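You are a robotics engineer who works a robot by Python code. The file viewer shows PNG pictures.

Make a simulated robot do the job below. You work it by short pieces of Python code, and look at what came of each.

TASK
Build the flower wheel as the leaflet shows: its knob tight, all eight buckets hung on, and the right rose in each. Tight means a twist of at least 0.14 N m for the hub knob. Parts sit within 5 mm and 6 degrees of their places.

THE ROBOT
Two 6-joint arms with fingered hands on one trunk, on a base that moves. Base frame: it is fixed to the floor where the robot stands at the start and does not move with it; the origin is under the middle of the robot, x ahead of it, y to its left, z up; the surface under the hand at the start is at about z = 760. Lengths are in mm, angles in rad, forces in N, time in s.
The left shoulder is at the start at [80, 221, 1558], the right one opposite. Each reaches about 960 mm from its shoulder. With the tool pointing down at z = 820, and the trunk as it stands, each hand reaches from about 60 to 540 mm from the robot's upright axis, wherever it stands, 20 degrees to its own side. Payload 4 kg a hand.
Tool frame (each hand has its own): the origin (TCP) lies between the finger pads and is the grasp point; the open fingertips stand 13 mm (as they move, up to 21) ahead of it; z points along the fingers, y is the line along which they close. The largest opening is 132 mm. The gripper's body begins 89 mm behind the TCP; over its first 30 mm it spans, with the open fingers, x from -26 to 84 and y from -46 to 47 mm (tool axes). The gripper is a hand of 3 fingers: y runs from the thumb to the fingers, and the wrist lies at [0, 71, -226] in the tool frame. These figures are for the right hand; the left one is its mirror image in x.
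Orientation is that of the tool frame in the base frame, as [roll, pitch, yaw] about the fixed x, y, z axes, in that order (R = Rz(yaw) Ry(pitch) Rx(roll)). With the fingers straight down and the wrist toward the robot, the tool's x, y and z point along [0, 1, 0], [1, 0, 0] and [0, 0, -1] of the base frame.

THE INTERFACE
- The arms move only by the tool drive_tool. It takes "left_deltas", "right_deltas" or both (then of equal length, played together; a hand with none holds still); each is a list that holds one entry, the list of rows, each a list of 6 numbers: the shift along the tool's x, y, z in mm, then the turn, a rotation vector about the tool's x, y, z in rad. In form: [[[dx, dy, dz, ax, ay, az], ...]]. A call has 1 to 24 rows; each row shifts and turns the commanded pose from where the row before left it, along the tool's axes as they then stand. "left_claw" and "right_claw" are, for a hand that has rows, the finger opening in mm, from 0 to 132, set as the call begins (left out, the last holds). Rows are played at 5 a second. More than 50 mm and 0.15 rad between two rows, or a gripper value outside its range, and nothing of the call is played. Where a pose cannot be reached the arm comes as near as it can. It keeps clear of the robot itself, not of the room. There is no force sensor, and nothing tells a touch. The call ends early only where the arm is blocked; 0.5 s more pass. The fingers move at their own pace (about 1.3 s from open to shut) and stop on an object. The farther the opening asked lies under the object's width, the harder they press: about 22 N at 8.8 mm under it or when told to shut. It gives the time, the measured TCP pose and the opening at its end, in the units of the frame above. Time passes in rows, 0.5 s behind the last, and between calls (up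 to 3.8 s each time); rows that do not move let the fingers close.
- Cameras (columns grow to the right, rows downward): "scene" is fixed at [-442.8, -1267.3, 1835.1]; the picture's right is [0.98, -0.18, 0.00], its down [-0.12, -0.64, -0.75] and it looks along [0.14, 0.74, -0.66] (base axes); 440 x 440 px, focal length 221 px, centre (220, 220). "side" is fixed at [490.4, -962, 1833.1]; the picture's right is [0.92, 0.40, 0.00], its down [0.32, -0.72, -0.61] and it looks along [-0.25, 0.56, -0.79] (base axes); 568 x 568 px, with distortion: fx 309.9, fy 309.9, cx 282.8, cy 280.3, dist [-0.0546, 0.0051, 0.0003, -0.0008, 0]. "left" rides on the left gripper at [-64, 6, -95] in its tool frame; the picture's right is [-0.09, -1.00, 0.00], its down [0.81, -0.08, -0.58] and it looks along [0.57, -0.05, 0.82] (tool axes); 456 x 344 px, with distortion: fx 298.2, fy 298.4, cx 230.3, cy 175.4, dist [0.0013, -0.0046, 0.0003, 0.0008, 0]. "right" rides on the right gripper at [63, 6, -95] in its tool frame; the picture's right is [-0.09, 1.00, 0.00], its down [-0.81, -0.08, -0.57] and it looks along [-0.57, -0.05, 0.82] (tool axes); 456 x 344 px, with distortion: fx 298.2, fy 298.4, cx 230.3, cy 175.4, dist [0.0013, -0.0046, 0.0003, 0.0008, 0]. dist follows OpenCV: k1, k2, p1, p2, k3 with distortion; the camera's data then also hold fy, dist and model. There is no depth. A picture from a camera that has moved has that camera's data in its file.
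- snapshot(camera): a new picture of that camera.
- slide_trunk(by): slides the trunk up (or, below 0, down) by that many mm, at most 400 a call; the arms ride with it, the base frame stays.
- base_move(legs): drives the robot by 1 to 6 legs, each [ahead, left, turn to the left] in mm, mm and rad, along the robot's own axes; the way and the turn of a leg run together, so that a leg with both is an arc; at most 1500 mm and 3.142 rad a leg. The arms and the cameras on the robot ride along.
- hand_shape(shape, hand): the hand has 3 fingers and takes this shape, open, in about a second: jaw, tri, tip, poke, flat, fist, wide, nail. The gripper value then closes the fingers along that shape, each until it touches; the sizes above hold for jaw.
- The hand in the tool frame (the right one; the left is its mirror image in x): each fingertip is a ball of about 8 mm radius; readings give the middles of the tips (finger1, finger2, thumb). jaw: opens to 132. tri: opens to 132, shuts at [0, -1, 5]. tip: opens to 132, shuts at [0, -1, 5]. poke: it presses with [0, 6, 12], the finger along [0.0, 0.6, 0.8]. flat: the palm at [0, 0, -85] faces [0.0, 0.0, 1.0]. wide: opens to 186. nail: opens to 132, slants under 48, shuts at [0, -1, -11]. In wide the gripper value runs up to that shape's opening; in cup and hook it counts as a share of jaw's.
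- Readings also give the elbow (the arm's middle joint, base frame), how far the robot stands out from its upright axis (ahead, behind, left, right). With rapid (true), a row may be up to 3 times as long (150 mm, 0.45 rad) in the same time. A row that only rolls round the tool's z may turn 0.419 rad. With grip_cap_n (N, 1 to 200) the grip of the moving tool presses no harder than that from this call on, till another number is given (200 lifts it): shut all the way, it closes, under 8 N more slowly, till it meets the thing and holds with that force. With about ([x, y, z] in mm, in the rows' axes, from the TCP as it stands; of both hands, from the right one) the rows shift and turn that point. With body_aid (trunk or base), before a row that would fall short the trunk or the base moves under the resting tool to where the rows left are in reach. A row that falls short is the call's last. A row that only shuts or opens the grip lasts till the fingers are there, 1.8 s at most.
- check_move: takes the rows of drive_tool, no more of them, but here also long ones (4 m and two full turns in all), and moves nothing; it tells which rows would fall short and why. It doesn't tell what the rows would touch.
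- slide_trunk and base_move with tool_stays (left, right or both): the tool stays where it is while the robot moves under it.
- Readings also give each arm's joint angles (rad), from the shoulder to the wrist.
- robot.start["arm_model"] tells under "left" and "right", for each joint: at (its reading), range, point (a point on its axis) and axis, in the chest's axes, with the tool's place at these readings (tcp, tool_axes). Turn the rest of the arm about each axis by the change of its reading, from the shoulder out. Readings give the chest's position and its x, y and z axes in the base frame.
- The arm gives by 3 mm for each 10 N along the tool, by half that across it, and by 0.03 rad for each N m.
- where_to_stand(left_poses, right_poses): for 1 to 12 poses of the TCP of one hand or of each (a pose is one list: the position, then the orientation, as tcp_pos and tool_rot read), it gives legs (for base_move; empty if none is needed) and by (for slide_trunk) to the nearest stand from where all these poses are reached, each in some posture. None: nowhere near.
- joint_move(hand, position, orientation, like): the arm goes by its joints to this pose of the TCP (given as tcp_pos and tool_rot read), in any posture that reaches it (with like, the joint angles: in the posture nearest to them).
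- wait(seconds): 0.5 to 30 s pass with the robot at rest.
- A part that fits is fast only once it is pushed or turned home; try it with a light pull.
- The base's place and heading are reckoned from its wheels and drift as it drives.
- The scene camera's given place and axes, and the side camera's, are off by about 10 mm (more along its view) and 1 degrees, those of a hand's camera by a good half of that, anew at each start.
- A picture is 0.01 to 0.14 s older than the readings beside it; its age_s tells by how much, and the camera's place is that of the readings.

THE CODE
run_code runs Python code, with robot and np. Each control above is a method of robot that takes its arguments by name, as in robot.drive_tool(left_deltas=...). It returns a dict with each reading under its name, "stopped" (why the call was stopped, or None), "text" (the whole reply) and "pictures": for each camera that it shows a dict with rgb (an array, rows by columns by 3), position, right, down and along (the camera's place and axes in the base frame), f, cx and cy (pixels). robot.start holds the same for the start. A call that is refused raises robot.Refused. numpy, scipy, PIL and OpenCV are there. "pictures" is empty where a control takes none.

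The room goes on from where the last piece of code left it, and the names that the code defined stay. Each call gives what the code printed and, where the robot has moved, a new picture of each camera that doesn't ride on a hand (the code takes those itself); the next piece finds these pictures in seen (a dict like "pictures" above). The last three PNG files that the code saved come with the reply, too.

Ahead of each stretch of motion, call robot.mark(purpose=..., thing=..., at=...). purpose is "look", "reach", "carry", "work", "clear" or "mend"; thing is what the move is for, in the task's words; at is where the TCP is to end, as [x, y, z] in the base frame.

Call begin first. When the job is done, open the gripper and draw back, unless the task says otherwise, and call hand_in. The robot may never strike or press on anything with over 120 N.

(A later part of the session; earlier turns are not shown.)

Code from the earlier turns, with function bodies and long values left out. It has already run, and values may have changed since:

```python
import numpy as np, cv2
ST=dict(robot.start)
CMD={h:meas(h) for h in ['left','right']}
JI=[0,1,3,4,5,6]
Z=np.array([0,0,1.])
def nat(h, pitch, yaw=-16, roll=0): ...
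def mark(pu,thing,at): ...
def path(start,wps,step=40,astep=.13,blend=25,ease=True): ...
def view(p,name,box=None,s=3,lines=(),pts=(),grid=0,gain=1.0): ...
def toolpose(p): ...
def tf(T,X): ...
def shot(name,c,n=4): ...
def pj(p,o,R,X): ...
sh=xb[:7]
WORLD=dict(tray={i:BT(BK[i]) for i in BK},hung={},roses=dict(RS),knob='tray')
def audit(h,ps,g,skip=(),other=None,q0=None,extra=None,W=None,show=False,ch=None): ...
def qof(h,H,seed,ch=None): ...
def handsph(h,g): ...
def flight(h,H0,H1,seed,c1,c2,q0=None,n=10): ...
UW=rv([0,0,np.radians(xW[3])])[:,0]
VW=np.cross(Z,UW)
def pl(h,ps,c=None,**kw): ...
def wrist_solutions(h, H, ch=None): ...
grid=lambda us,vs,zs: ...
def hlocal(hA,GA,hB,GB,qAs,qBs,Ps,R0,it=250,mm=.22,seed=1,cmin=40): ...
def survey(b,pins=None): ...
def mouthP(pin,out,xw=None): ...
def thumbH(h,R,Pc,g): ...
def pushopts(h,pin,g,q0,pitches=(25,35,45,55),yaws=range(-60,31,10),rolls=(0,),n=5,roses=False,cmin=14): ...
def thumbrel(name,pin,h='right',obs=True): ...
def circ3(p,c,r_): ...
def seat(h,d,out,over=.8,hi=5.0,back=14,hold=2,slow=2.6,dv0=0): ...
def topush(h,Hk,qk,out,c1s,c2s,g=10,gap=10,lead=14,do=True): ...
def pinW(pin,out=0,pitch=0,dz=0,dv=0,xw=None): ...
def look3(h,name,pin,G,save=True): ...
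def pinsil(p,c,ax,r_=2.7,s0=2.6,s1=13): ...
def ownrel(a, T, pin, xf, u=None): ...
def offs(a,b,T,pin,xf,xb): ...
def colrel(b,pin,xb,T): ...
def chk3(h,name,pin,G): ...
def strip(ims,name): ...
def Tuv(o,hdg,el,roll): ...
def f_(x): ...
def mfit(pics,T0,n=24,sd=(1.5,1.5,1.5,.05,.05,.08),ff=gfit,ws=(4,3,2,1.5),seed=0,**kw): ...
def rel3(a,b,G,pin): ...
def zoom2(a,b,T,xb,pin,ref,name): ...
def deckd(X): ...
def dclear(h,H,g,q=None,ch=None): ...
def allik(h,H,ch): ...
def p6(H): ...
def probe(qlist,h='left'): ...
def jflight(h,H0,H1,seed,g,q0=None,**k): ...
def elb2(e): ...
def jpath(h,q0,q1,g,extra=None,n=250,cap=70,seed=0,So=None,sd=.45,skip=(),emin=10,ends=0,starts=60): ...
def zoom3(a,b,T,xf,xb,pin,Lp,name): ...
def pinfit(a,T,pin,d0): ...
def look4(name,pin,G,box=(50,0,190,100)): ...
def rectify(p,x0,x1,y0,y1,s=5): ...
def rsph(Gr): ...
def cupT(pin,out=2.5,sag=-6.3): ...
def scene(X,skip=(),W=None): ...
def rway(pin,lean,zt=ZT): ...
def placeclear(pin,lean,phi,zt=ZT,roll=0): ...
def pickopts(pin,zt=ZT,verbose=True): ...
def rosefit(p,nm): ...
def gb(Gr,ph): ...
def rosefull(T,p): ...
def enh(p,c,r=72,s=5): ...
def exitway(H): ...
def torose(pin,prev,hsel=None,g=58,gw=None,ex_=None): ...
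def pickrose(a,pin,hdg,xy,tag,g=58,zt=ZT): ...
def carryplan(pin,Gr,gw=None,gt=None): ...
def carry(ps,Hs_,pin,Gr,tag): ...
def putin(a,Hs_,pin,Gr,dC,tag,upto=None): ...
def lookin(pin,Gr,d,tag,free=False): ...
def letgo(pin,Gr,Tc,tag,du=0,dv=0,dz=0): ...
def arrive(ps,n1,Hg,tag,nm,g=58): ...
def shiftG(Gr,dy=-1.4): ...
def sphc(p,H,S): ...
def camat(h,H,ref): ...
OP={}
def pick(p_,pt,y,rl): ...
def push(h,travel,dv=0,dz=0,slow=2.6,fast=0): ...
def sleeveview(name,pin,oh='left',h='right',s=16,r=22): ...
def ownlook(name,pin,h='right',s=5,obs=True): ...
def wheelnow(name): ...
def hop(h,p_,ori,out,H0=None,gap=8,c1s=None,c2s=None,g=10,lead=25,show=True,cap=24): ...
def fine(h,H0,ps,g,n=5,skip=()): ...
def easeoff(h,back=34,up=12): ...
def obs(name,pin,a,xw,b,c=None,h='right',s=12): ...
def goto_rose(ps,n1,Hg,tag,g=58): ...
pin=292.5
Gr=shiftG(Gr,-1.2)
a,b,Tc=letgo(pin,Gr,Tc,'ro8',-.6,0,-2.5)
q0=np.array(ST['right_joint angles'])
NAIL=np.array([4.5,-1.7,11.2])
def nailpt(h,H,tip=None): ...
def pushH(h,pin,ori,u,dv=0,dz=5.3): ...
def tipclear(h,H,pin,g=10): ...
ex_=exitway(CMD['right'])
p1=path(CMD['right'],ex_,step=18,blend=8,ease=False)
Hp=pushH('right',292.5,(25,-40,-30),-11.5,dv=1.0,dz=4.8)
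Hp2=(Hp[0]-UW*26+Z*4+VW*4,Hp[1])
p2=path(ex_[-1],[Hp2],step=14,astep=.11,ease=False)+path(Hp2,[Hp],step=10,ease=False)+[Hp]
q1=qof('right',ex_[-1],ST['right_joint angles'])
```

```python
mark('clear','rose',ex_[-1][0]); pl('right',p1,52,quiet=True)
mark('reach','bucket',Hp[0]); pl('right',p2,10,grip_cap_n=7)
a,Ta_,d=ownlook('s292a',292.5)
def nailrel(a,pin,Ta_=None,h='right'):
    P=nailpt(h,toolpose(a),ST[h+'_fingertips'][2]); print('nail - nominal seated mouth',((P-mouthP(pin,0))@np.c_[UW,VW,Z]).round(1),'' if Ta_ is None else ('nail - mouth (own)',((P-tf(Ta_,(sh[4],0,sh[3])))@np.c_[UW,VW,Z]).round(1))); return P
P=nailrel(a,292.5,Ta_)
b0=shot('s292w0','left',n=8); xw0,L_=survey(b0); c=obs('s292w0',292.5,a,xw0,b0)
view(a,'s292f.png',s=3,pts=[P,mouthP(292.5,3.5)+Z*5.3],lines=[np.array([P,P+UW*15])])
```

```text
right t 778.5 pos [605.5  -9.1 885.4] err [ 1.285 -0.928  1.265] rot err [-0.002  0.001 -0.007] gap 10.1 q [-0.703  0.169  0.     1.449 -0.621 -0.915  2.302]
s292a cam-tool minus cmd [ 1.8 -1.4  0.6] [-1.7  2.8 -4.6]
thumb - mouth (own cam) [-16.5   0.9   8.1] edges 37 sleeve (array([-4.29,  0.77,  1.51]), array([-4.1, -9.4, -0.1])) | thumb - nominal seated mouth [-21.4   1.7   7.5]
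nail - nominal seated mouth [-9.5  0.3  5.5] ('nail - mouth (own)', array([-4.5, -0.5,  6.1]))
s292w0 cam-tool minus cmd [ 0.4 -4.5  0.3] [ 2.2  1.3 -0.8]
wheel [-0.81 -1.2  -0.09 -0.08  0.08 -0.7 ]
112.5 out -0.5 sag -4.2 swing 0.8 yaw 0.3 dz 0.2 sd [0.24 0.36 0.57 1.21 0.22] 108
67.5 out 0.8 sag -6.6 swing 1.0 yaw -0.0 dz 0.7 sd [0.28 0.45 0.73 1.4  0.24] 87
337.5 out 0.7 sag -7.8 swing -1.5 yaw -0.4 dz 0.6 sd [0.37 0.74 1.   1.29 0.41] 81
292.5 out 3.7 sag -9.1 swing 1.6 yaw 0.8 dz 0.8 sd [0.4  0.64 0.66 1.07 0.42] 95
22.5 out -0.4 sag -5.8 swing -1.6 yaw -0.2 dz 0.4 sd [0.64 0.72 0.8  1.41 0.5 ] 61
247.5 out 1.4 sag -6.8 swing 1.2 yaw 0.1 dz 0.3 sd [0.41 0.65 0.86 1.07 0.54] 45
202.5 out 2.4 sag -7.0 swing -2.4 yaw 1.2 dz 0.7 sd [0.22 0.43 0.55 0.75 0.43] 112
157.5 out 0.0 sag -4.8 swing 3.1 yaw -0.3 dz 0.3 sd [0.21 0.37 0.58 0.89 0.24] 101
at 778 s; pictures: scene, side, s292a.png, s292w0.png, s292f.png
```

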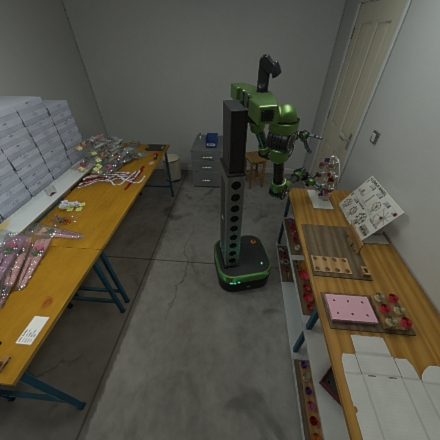

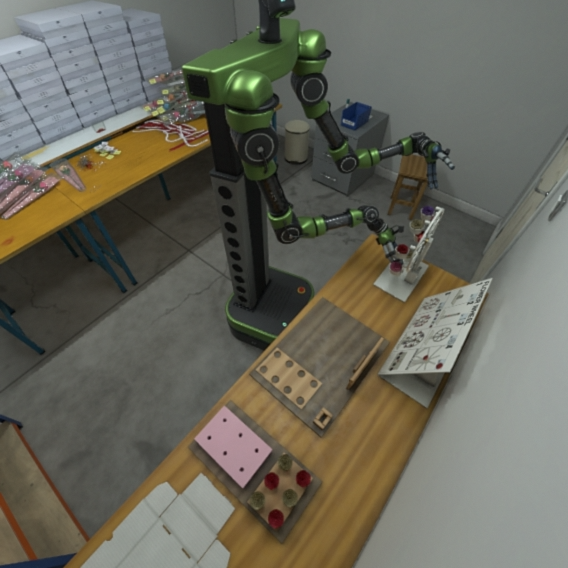

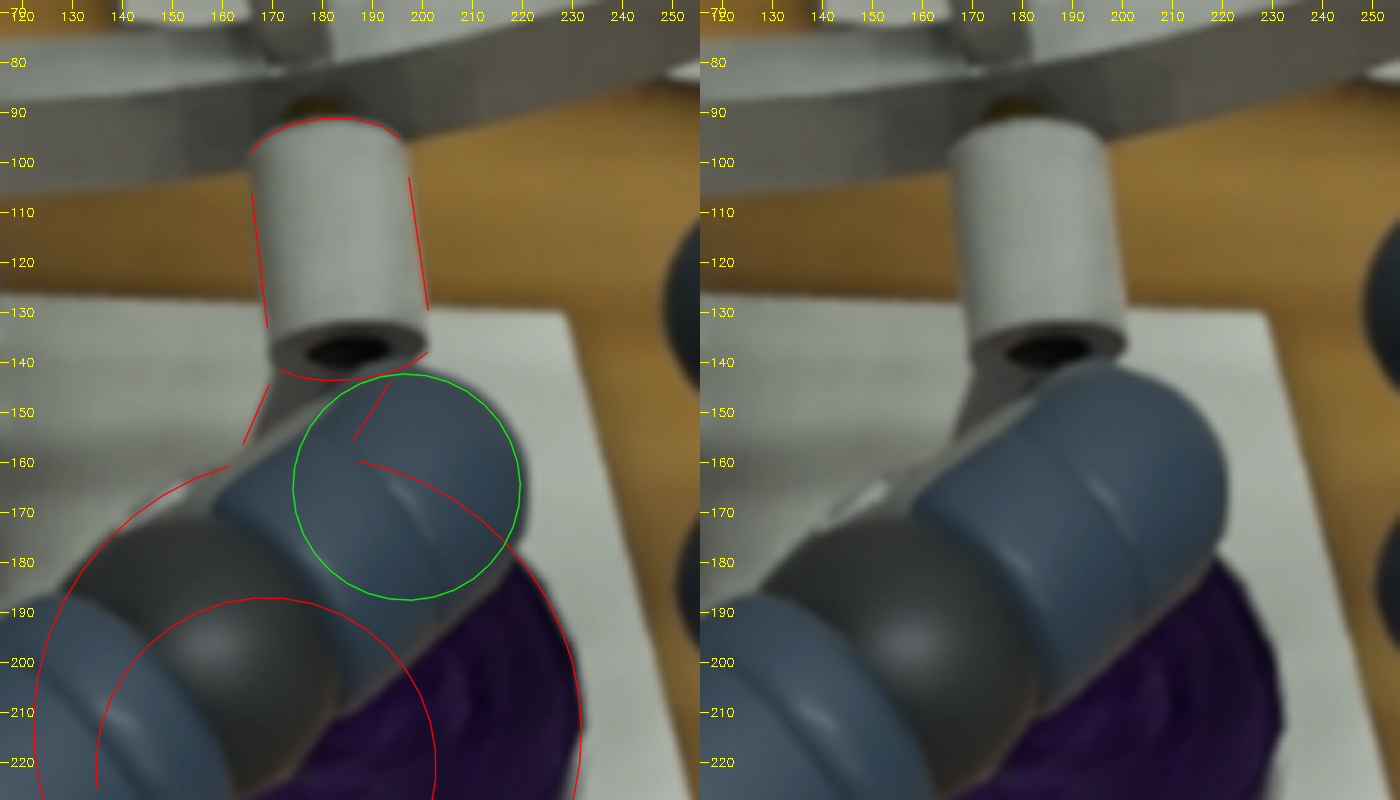

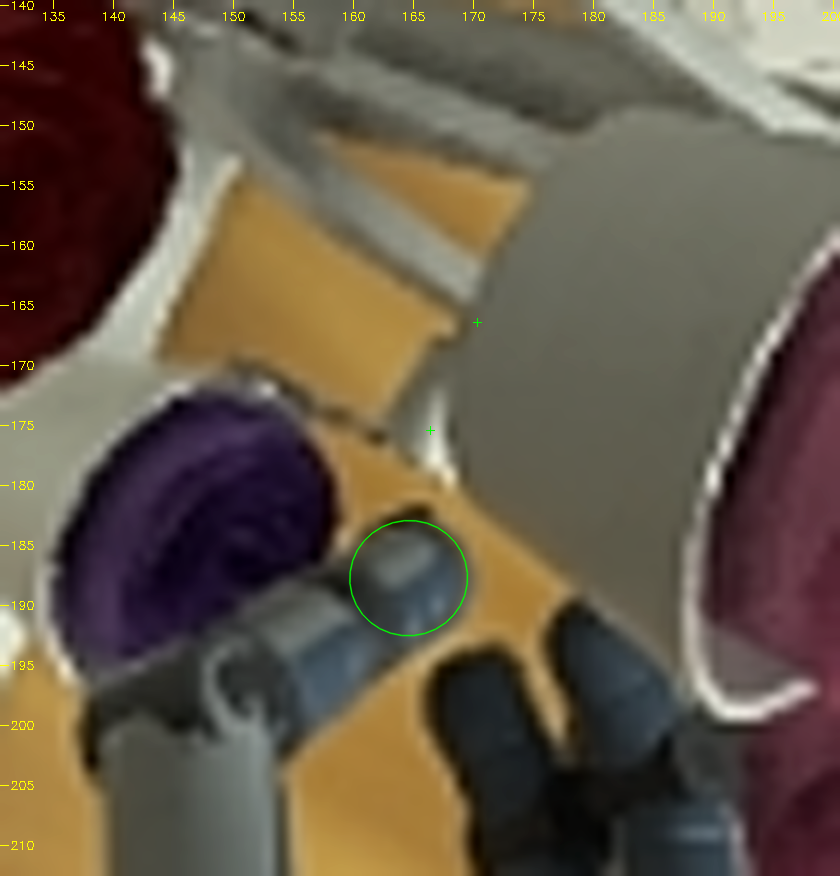

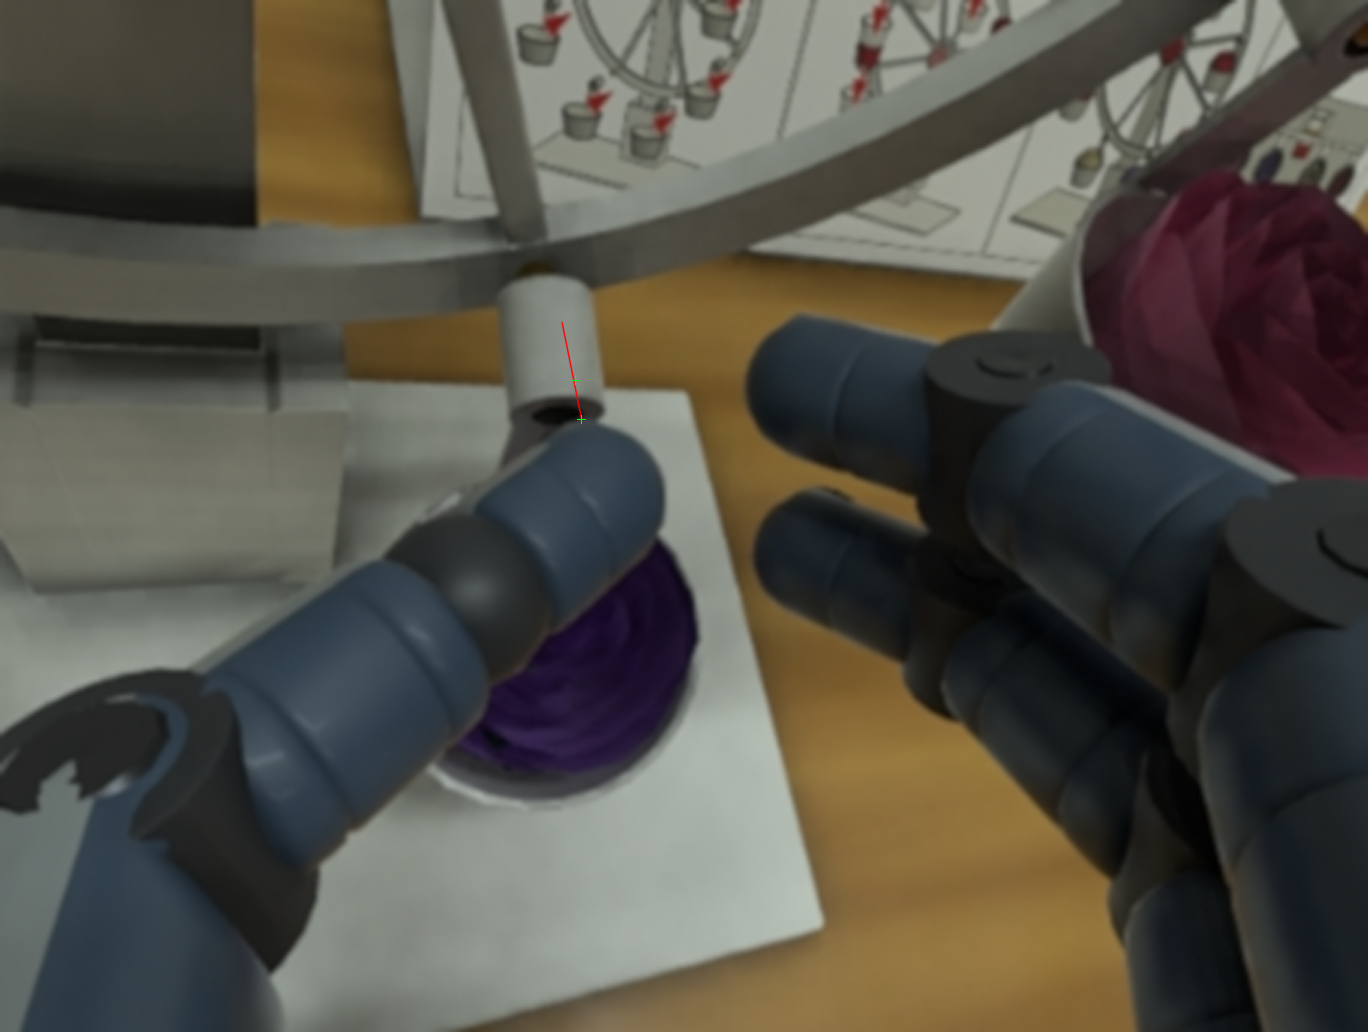

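```python
push('right',11,dv=0,dz=-1.0,fast=2.5,slow=2.2)
a,Ta_,d=ownlook('s292b',292.5); P=nailrel(a,292.5,Ta_); b,xw=wheelnow('s292w1'); print('pin moved',((mouthP(292.5,0,xw)-mouthP(292.5,0,xw0))@np.c_[UW,VW,Z]).round(1))
obs('s292w1',292.5,a,xw,b,c)
```

```text
right t 779.8 pos [614.7 -12.3 882.8] err [-0.111 -1.175 -0.335] rot err [-0.002  0.001 -0.007] gap 9.9 q [-0.681  0.187  0.     1.422 -0.611 -0.894  2.288]
s292b cam-tool minus cmd [ 2.5 -1.4 -0.3] [-1.   1.9 -5.2]
thumb - mouth (own cam) [-9.4  0.6  5.8] edges 21 sleeve (array([0.41, 1.82, 1.42]), array([-3.9, -7.9,  1.9])) | thumb - nominal seated mouth [-9.7  1.9  5.6]
nail - nominal seated mouth [2.3 0.5 3.6] ('nail - mouth (own)', array([ 2.6, -0.8,  3.8]))
s292w1 cam-tool minus cmd [ 0.4 -4.4  0.3] [ 2.2  1.4 -0.9]
wheel [ 0.13 -1.7   0.    0.85  0.37 -0.55]
pin moved [ 1.5  0.1 -0.1]
at 780 s; pictures: scene, side, s292b.png, s292w1.png
```

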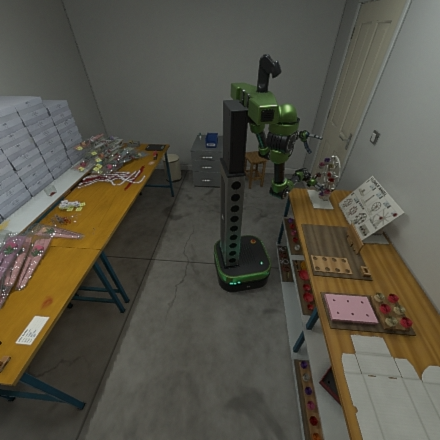

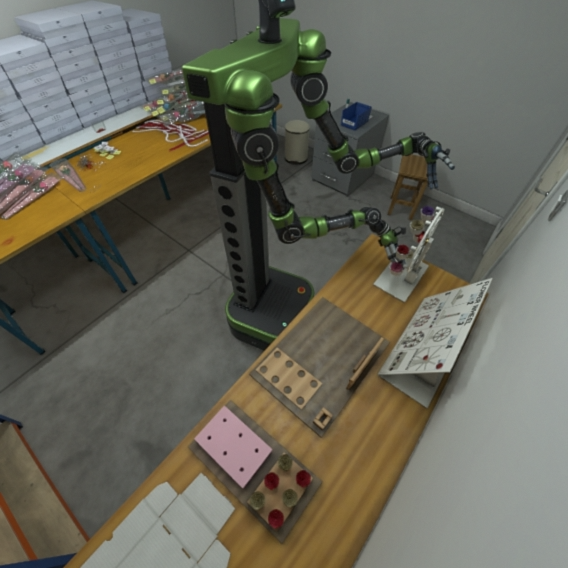

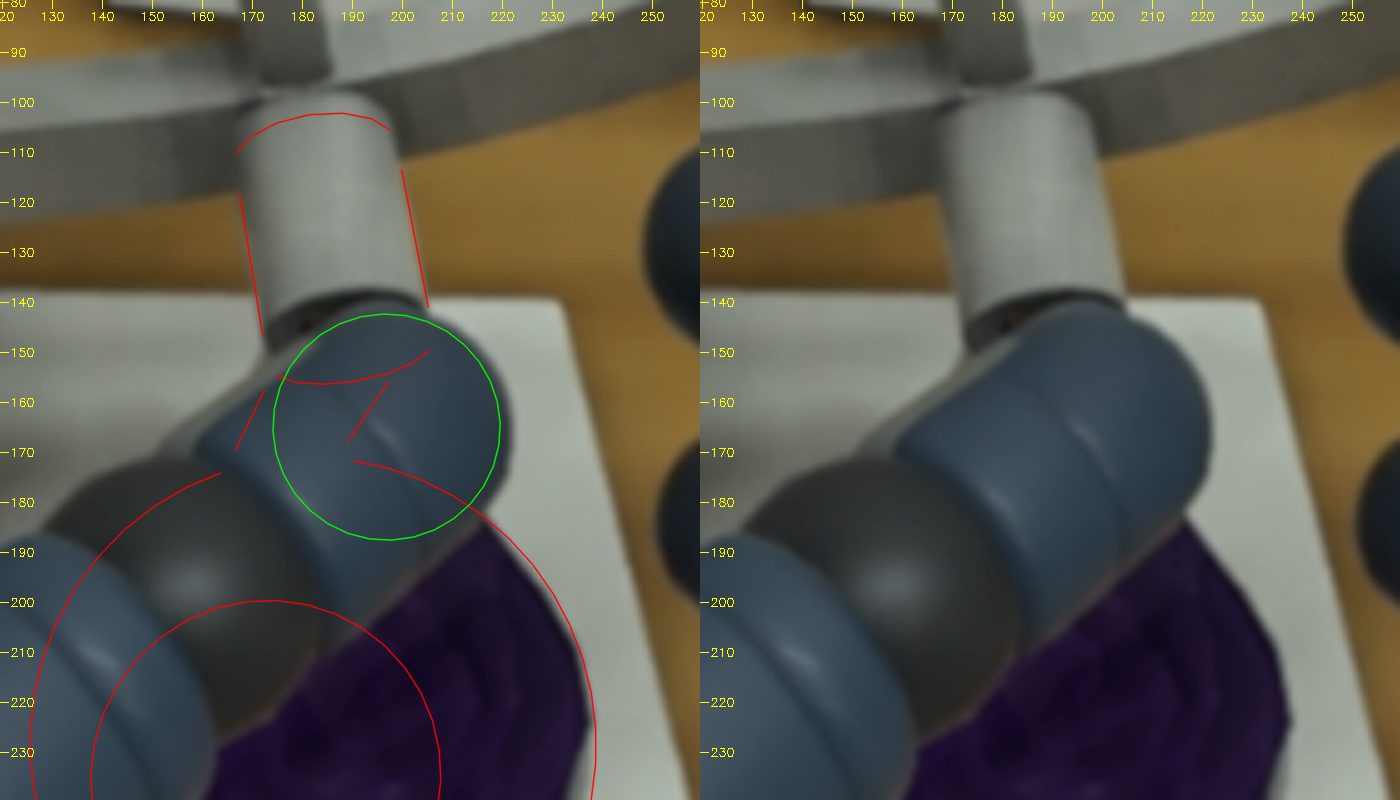

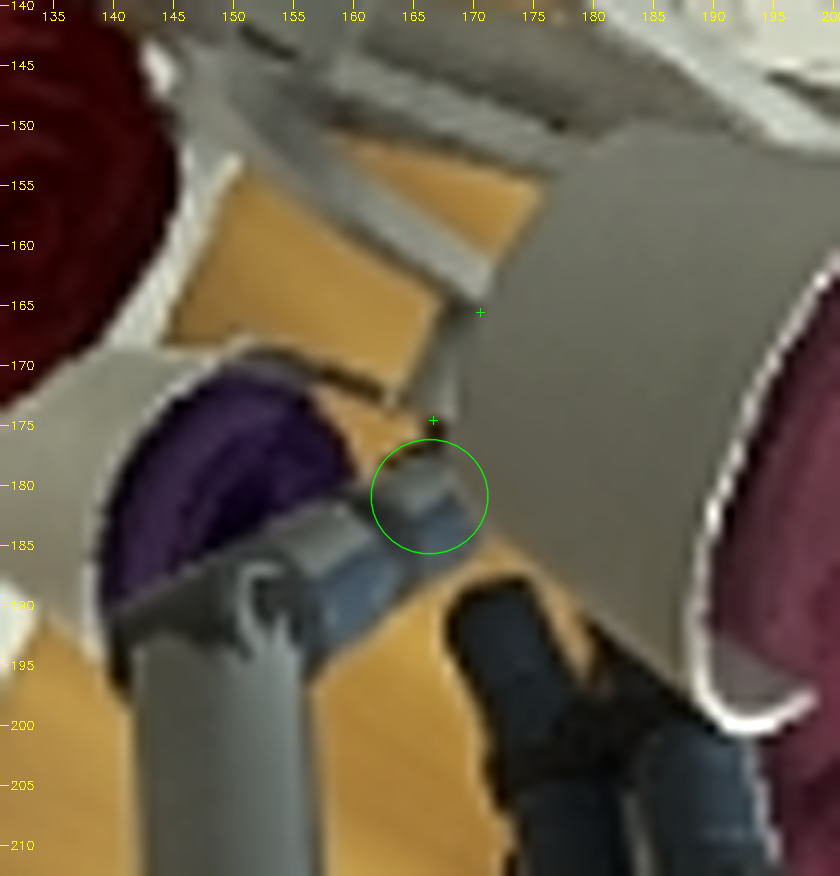

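```python
WORLD['hung'][292.5]=cupT(292.5,0.6,-5)
for ori in [(25,-20,0),(25,-10,0),(20,-20,0),(20,-20,-15),(30,-20,0),(20,-30,-15),(25,-30,-15)]:
    H=pushH('right',202.5,ori,3.5); qs=[q for q in wrist_solutions('right',H) if q[5]<0]
    print(ori,tipclear('right',H,202.5),tipclear('right',(H[0]-UW*12,H[1]),202.5),[q[JI].round(2) for q in qs])
def hop2(h,Hp,H0,g=10,lead=25,c1s=None,c2s=None,cap=26,up=4):
    q0=qof(h,H0,ST[h+'_joint angles']); qk=[q for q in wrist_solutions(h,Hp) if q[5]<0][0]; Hp2=(Hp[0]-UW*lead+Z*up,Hp[1])
    c1,c2=bestflight2(h,H0,Hp2,qk,g,c1s or grid([-30,-60,-90],[0,40],[0,20]),c2s or grid([-10,-40,-70],[0,-40],[0,20]),cap=cap,lam=.05,q0=q0)
    ps=path(H0,flight(h,H0,Hp2,qk,c1,c2,q0=q0),step=30,astep=.12,ease=True)[:-1]; ps+=path(ps[-1],[Hp2,Hp],step=13,blend=4,ease=False)+[Hp]
    audit(h,ps,g,q0=q0); return ps
pe=easeoff('right',up=5); Hp=pushH('right',202.5,(25,-20,0),-11,dv=1,dz=4.8); ps=hop2('right',Hp,pe[-1],cap=32)
print(fine('right',CMD['right'],pe+ps,10))
```

```text
(25, -20, 0) [('r202.5', 9.2), ('h202.5', 9.4), ('h157.5', 11.0)] [('r202.5', 8.5), ('h157.5', 14.4), ('h202.5', 17.0)] [array([-0.79,  0.38,  1.24, -0.77, -0.54,  2.69])]
(25, -10, 0) [('wheel', 8.8), ('h202.5', 9.2), ('h157.5', 9.2)] [('r202.5', 8.7), ('h157.5', 13.6), ('h202.5', 16.8)] [array([-0.72,  0.31,  1.35, -0.33, -0.44,  2.22])]
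(20, -20, 0) [('r202.5', 8.5), ('h202.5', 8.8), ('wheel', 14.2)] [('r202.5', 7.5), ('h202.5', 15.5), ('h157.5', 17.8)] [array([-0.8 ,  0.38,  1.19, -0.99, -0.49,  2.85])]
(20, -20, -15) [('h202.5', 8.4), ('h157.5', 9.1), ('r202.5', 9.9)] [('r202.5', 8.3), ('h157.5', 9.1), ('r157.5', 17.6)] [array([-0.79,  0.39,  1.23, -0.64, -0.61,  2.32])]
(30, -20, 0) [('h157.5', 7.2), ('h202.5', 9.9), ('r202.5', 10.0)] [('r202.5', 9.6), ('h157.5', 11.0), ('h202.5', 18.6)] [array([-0.77,  0.39,  1.28, -0.59, -0.6 ,  2.58])]
(20, -30, -15) [('h157.5', 5.3), ('h202.5', 8.6), ('r202.5', 10.9)] [('h157.5', 7.3), ('r202.5', 8.2), ('r157.5', 15.9)] [array([-0.84,  0.49,  1.07, -0.9 , -0.72,  2.65])]
(25, -30, -15) [('h157.5', 4.5), ('h202.5', 9.1), ('r157.5', 11.2)] [('h157.5', 6.2), ('r202.5', 9.2), ('r157.5', 14.3)] [array([-0.82,  0.49,  1.13, -0.74, -0.76,  2.55])]
[(array([-30.,  40.,  20.]), array([-10.,   0.,   0.]), np.float64(41.4), 181, np.float64(0.27), 131), (array([-30.,  40.,  20.]), array([-10., -40.,   0.]), np.float64(44.4), 181, np.float64(0.27), 130)]
right n 11 ikerr 0.000 margin 0.27 step 0.08 clear 8 r202.5 @9 hands 135 elbow 87 q [-0.81  0.36  1.26 -0.8  -0.56  2.72]
[(np.float64(1.1), 'h292.5'), (np.float64(2.4), 'h292.5'), (np.float64(3.8), 'h292.5'), (np.float64(5.5), 'h292.5'), (np.float64(6.8), 'r292.5'), (np.float64(7.1), 'r292.5'), (np.float64(9.2), 'r292.5'), (np.float64(13.3), 'r292.5'), (np.float64(19.8), 'r292.5'), (np.float64(32.7), 'r292.5'), (np.float64(47.7), 'r292.5'), (np.float64(47.2), 'h202.5'), (np.float64(35.5), 'h202.5'), (np.float64(23.5), 'r202.5'), (np.float64(18.5), 'r202.5'), (np.float64(16.0), 'r202.5'), (np.float64(10.8), 'r202.5'), (np.float64(7.8), 'r202.5'), (np.float64(7.8), 'r202.5')]
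at 780 s; pictures: none, as the robot has not moved
```

```python
for i,H in enumerate(ps):
    o,R=camat('right',H,a); X=np.array([tf(WORLD['hung'][p_],c_) for p_ in (247.5,292.5,202.5) for c_ in ((sh[5],0,sh[3]),(0,0,15))]); print(i,pj(a,o,R,X).round().tolist())
mark('clear','bucket',pe[-1][0]); pl('right',pe,quiet=True)
mark('reach','bucket',ps[-1][0]); pl('right',ps[:3])
a=shot('mid1','right',n=8); view(a,'mid1.png',s=3,gain=1.2)
b0=shot('mid1b','left',n=8); xw0,L_=survey(b0)
```

```text
0 [[-29.0, 46.0], [-5.0, 173.0], [197.0, 68.0], [190.0, 167.0], [-190.0, -246.0], [-230.0, 42.0]]
1 [[54.0, 69.0], [68.0, 174.0], [235.0, 79.0], [228.0, 167.0], [-213.0, -150.0], [-214.0, 84.0]]
2 [[116.0, 87.0], [124.0, 179.0], [272.0, 90.0], [265.0, 170.0], [-133.0, -67.0], [-77.0, 109.0]]
3 [[166.0, 102.0], [172.0, 185.0], [307.0, 99.0], [300.0, 175.0], [-20.0, -16.0], [17.0, 128.0]]
4 [[210.0, 114.0], [214.0, 191.0], [343.0, 106.0], [336.0, 179.0], [62.0, 19.0], [88.0, 143.0]]
5 [[252.0, 124.0], [255.0, 197.0], [381.0, 112.0], [374.0, 184.0], [127.0, 45.0], [146.0, 157.0]]
6 [[293.0, 132.0], [296.0, 203.0], [424.0, 115.0], [417.0, 187.0], [180.0, 67.0], [196.0, 170.0]]
7 [[307.0, 138.0], [311.0, 210.0], [445.0, 117.0], [438.0, 192.0], [192.0, 78.0], [211.0, 181.0]]
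8 [[311.0, 149.0], [315.0, 222.0], [453.0, 127.0], [445.0, 203.0], [193.0, 90.0], [212.0, 196.0]]
9 [[316.0, 160.0], [319.0, 234.0], [462.0, 138.0], [453.0, 215.0], [193.0, 104.0], [213.0, 212.0]]
10 [[316.0, 160.0], [319.0, 234.0], [462.0, 138.0], [453.0, 215.0], [193.0, 104.0], [213.0, 212.0]]
right t 783.1 pos [585.4  62.6 914.1] err [1.955 1.146 0.172] rot err [-0.002  0.003 -0.007] gap 8.8 q [-0.826  0.169  0.     1.501 -0.698 -0.846  2.468]
mid1 cam-tool minus cmd [3.4 0.5 0.4] [-0.8  3.5 -3.8]
mid1b cam-tool minus cmd [ 0.3 -4.5  0.4] [ 2.3  1.3 -0.9]
wheel [-0.83 -1.72 -0.11 -0.06  0.22 -0.72]
112.5 out -0.3 sag -4.4 swing -0.0 yaw 0.1 dz 0.2 sd [0.23 0.35 0.57 1.2  0.22] 108
67.5 out 0.6 sag -6.6 swing 0.8 yaw -0.3 dz 0.8 sd [0.29 0.45 0.68 1.38 0.26] 86
337.5 out 0.7 sag -4.0 swing 0.5 yaw 0.0 dz 0.5 sd [0.34 0.65 0.87 1.24 0.4 ] 86
292.5 out 0.2 sag -5.0 swing -0.4 yaw 1.2 dz 0.7 sd [0.4  0.66 0.77 1.05 0.41] 94
22.5 out 0.4 sag -5.5 swing -1.9 yaw -0.2 dz 0.5 sd [0.63 0.72 0.87 1.41 0.51] 59
247.5 out 1.8 sag -6.6 swing 1.2 yaw -0.3 dz 0.3 sd [0.41 0.65 0.85 1.06 0.55] 44
202.5 out 2.8 sag -7.0 swing -2.2 yaw 0.8 dz 0.6 sd [0.21 0.4  0.5  0.74 0.42] 110
157.5 out 0.4 sag -5.0 swing 3.4 yaw -0.5 dz 0.1 sd [0.22 0.39 0.59 0.9  0.25] 103
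at 783 s; pictures: scene, side, mid1.png
```

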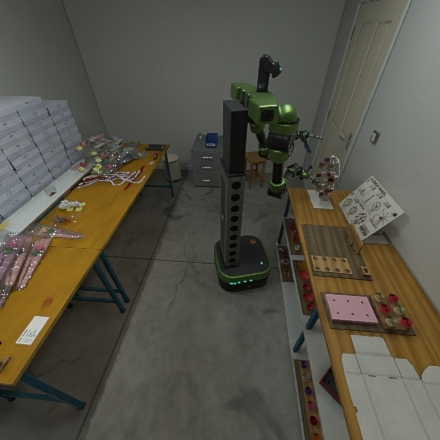

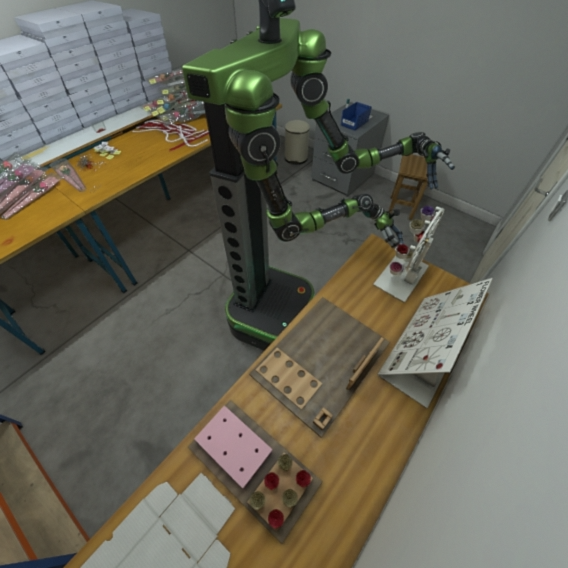

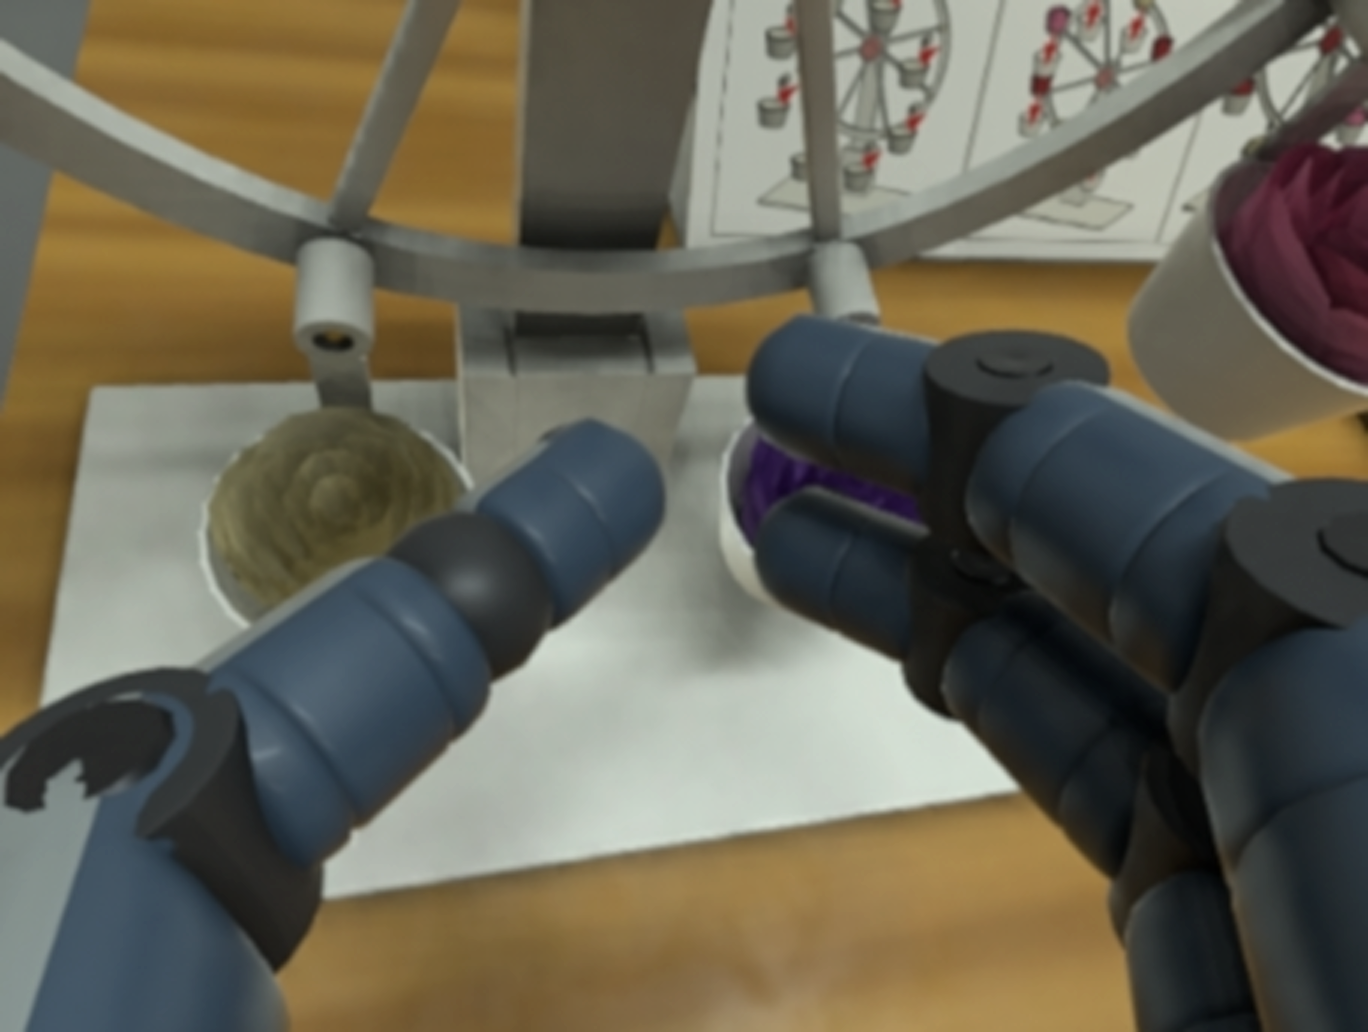

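```python
WORLD['hung'][247.5]=cupT(247.5,1.9,-6.2)
for ori in [(25,-20,-15),(25,-30,-15),(25,-25,-15),(20,-25,-15),(25,-20,0)]:
    H=pushH('right',247.5,ori,2); qs=[q for q in wrist_solutions('right',H) if q[5]<0]
    print(ori,tipclear('right',H,247.5),tipclear('right',(H[0]-UW*12,H[1]),247.5),[q[JI].round(2) for q in qs])
Hp=pushH('right',247.5,(25,-25,-15),-10.5,dv=1.0,dz=4.8); Hp2=(Hp[0]-UW*20+Z*6,Hp[1])
ps=path(CMD['right'],[Hp2,Hp],step=14,blend=6,astep=.08)+[Hp]
print(fine('right',CMD['right'],ps,10)); Q=audit('right',ps,10)
```

```text
(25, -20, -15) [('r247.5', 10.6), ('h247.5', 10.9), ('wheel', 15.0)] [('r247.5', 8.3), ('h247.5', 21.9), ('wheel', 25.9)] [array([-0.7 ,  0.24,  1.3 , -0.47, -0.52,  2.22])]
(25, -30, -15) [('h202.5', 8.8), ('r202.5', 10.1), ('r247.5', 10.5)] [('r247.5', 8.2), ('h202.5', 16.4), ('r202.5', 17.7)] [array([-0.75,  0.32,  1.18, -0.78, -0.63,  2.6 ])]
(25, -25, -15) [('r247.5', 10.5), ('h247.5', 10.9), ('h202.5', 14.0)] [('r247.5', 8.3), ('h202.5', 21.4), ('h247.5', 21.7)] [array([-0.73,  0.28,  1.25, -0.64, -0.57,  2.43])]
(20, -25, -15) [('r247.5', 9.4), ('h247.5', 10.4), ('wheel', 14.6)] [('r247.5', 7.3), ('h247.5', 21.4), ('h202.5', 23.5)] [array([-0.75,  0.28,  1.19, -0.85, -0.52,  2.58])]
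(25, -20, 0) [('r247.5', 8.3), ('h247.5', 11.2), ('h202.5', 14.5)] [('r247.5', 7.6), ('h247.5', 16.3), ('h202.5', 21.5)] [array([-0.71,  0.23,  1.25, -0.88, -0.39,  2.81])]
[(np.float64(49.9), 'r247.5'), (np.float64(37.8), 'r247.5'), (np.float64(26.5), 'r247.5'), (np.float64(16.6), 'r247.5'), (np.float64(9.5), 'r247.5'), (np.float64(7.7), 'r247.5'), (np.float64(7.7), 'r247.5')]
right n 7 ikerr 0.000 margin 0.53 step 0.06 clear 8 r247.5 @5 hands 207 elbow 88 q [-0.75  0.26  1.27 -0.67 -0.59  2.46]
at 783 s; pictures: none, as the robot has not moved
```

```python
mark('reach','bucket',Hp[0]); pl('right',ps)
a,Ta_,d=ownlook('s247a',247.5); P=nailrel(a,247.5,Ta_)
b0,xw0=wheelnow('s247w0')
```

```text
right t 784.7 pos [634.9  80.9 880.5] err [ 2.959 -1.87  -0.375] rot err [ 0.003 -0.001 -0.008] gap 8.8 q [-0.752  0.258  0.     1.272 -0.679 -0.597  2.471]
s247a cam-tool minus cmd [ 2.9 -3.3 -1.4] [ 2.6 -0.7 -5.6]
thumb - mouth (own cam) [-14.8  -2.1   5. ] edges 41 sleeve (array([-3.42, -0.49,  2.43]), array([  1.3, -10.8,  -1.4])) | thumb - nominal seated mouth [-18.9  -2.1   4.8]
nail - nominal seated mouth [-6.8 -1.3  3.6] ('nail - mouth (own)', array([-2.7, -1.4,  3.8]))
s247w0 cam-tool minus cmd [ 0.4 -4.4  0.3] [ 2.2  1.4 -0.8]
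wheel [-0.9  -0.97 -0.06 -0.07  0.18 -0.72]
at 785 s; pictures: scene, side, s247a.png
```

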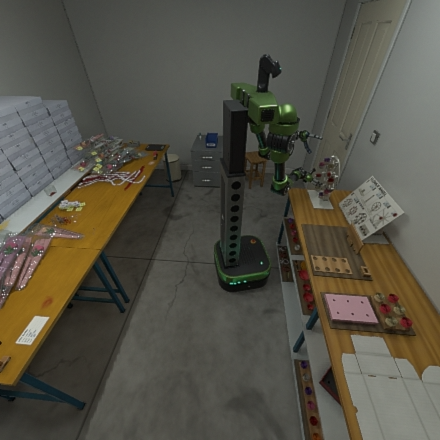

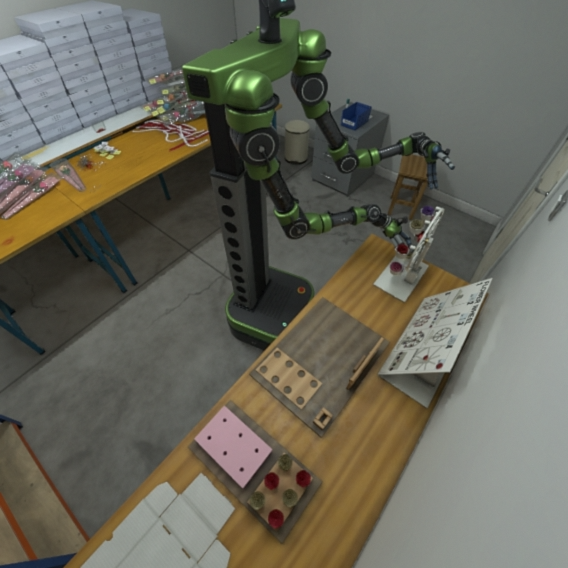

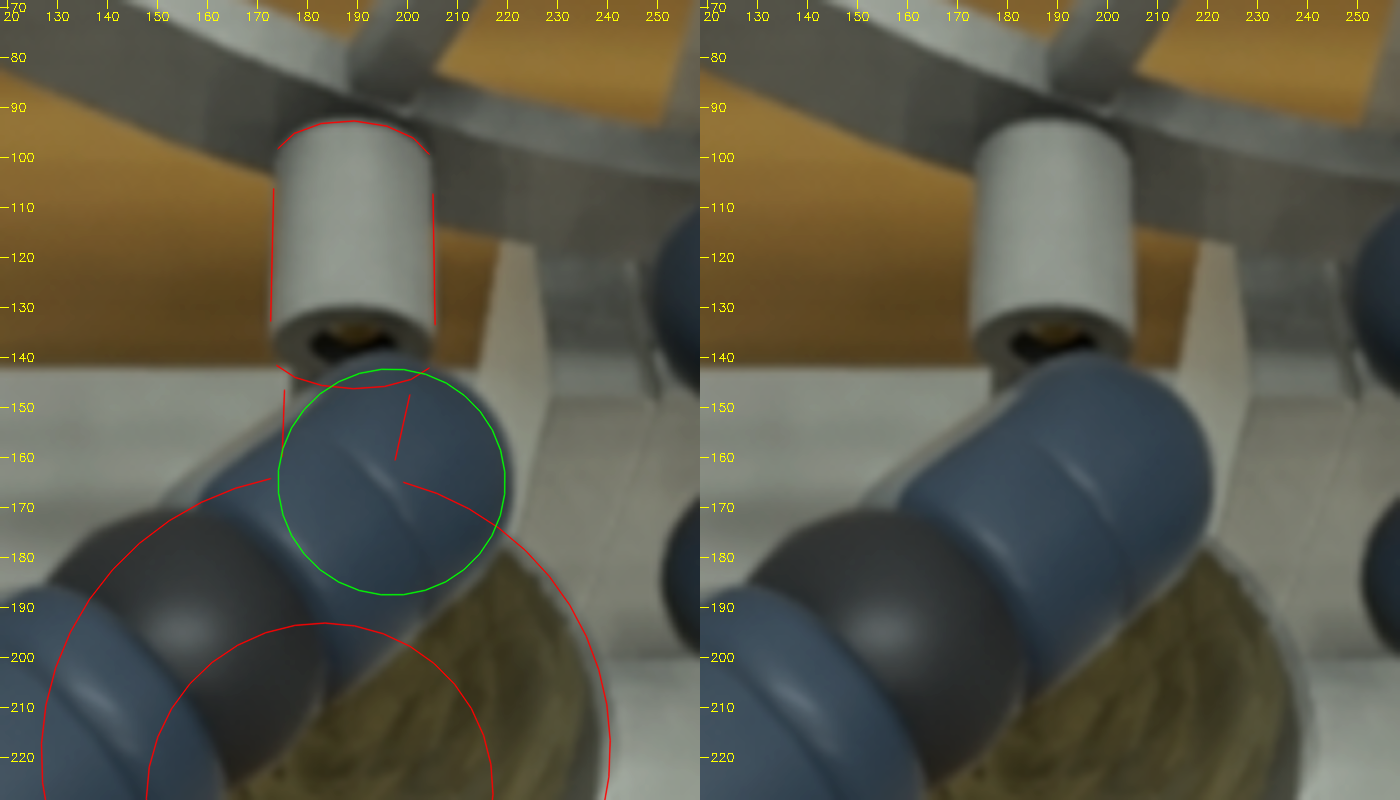

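```python
push('right',7.5,dv=1.0,dz=1.5,fast=1.5,slow=2.0)
a,Ta_,d=ownlook('s247b',247.5); P=nailrel(a,247.5,Ta_); b,xw=wheelnow('s247w1'); print('pin moved',((mouthP(247.5,0,xw)-mouthP(247.5,0,xw0))@np.c_[UW,VW,Z]).round(1))
```

```text
right t 786.2 pos [640.5  81.5 883.4] err [ 1.066 -0.22   1.025] rot err [ 0.003 -0.001 -0.006] gap 8.8 q [-0.742  0.271  0.     1.26  -0.665 -0.59   2.454]
s247b cam-tool minus cmd [ 1.9 -0.7 -0.6] [ 1.  -1.7 -5.3]
thumb - mouth (own cam) [-10.7  -0.6   7.7] edges 36 sleeve (array([-1.52,  1.78,  1.35]), array([ 0.9, -8.3,  0.4])) | thumb - nominal seated mouth [-13.1   1.1   7.1]
nail - nominal seated mouth [-1.   1.9  5.9] ('nail - mouth (own)', array([1.4, 0.2, 6.5]))
s247w1 cam-tool minus cmd [ 0.3 -4.4  0.4] [ 2.1  1.3 -0.9]
wheel [-0.88 -0.77 -0.07 -0.18  0.05 -0.78]
pin moved [ 0.2 -0.  -0.1]
at 786 s; pictures: scene, side, s247b.png
```

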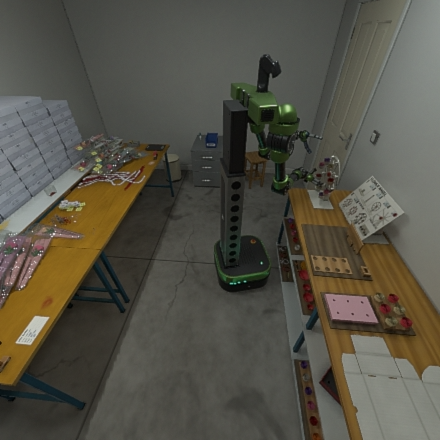

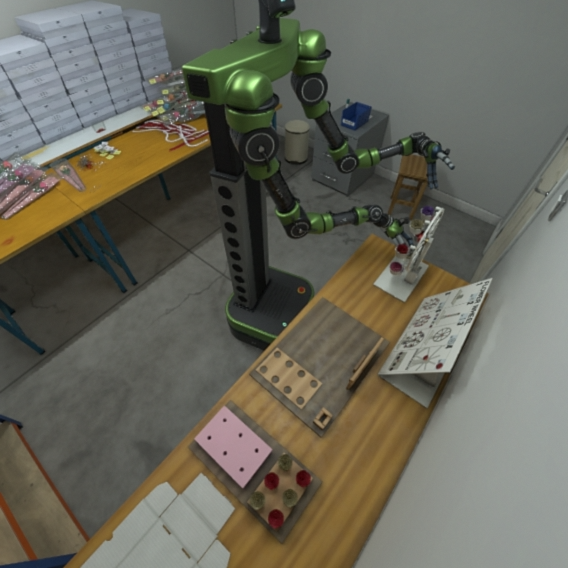

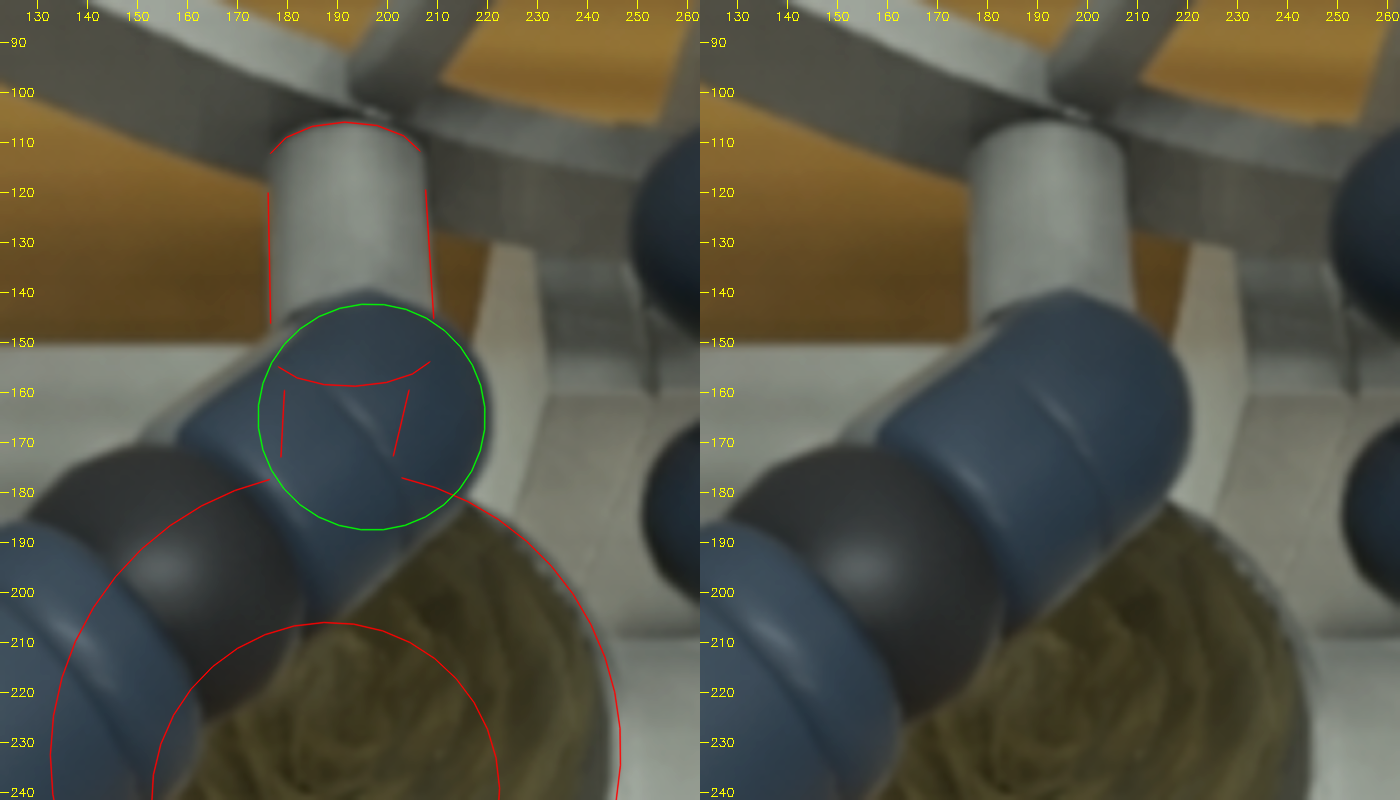

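```python
H0=CMD['right']; ps=[(H0[0]+UW*u_,H0[1]) for u_ in (1.1,2.1,2.1)]
mark('work','bucket',ps[-1][0]); pl('right',ps)
a,Ta_,d=ownlook('s247c',247.5); b,xw=wheelnow('s247w2'); print('pin moved',((mouthP(247.5,0,xw)-mouthP(247.5,0,xw0))@np.c_[UW,VW,Z]).round(1))
WORLD['hung'][247.5]=cupT(247.5,0.6,-5)
pe=easeoff('right',up=6); Hp=pushH('right',202.5,(25,-20,0),-12,dv=1,dz=4.8); ps=hop2('right',Hp,pe[-1],cap=28)
print(fine('right',CMD['right'],pe+ps,10))
```

```text
right t 787.1 pos [642.6  80.5 882.8] err [ 1.143 -0.657  0.425] rot err [ 0.003 -0.001 -0.006] gap 9.6 q [-0.74   0.274  0.     1.257 -0.663 -0.588  2.45 ]
s247c cam-tool minus cmd [ 2.4 -0.2  0.7] [ 2.9 -2.  -4.9]
thumb - mouth (own cam) [-9.8 -0.1  7.9] edges 34 sleeve (array([0.09, 1.88, 1.73]), array([-1.5, -5.8,  0.3])) | thumb - nominal seated mouth [-10.6   1.7   8.5]
s247w2 cam-tool minus cmd [ 0.2 -4.4  0.4] [ 2.2  1.3 -0.8]
wheel [-0.76 -0.84 -0.06 -0.32  0.22 -0.82]
pin moved [0.5 0.3 0. ]
[(array([-30.,   0.,  20.]), array([-10.,   0.,   0.]), np.float64(34.4), 104, np.float64(0.26), 143), (array([-30.,  40.,  20.]), array([-10., -40.,   0.]), np.float64(33.0), 104, np.float64(0.26), 148)]
right n 8 ikerr 0.000 margin 0.27 step 0.06 clear 8 r202.5 @6 hands 135 elbow 89 q [-0.81  0.36  1.27 -0.8  -0.56  2.72]
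[(np.float64(2.0), 'h247.5'), (np.float64(3.3), 'h247.5'), (np.float64(4.7), 'h247.5'), (np.float64(6.4), 'h247.5'), (np.float64(8.4), 'r247.5'), (np.float64(8.7), 'r247.5'), (np.float64(11.2), 'r247.5'), (np.float64(15.6), 'r247.5'), (np.float64(23.2), 'r247.5'), (np.float64(26.4), 'h202.5'), (np.float64(20.9), 'r202.5'), (np.float64(18.0), 'r202.5'), (np.float64(17.4), 'r202.5'), (np.float64(11.4), 'r202.5'), (np.float64(7.9), 'r202.5'), (np.float64(7.9), 'r202.5')]
at 787 s; pictures: scene, side, s247c.png
```

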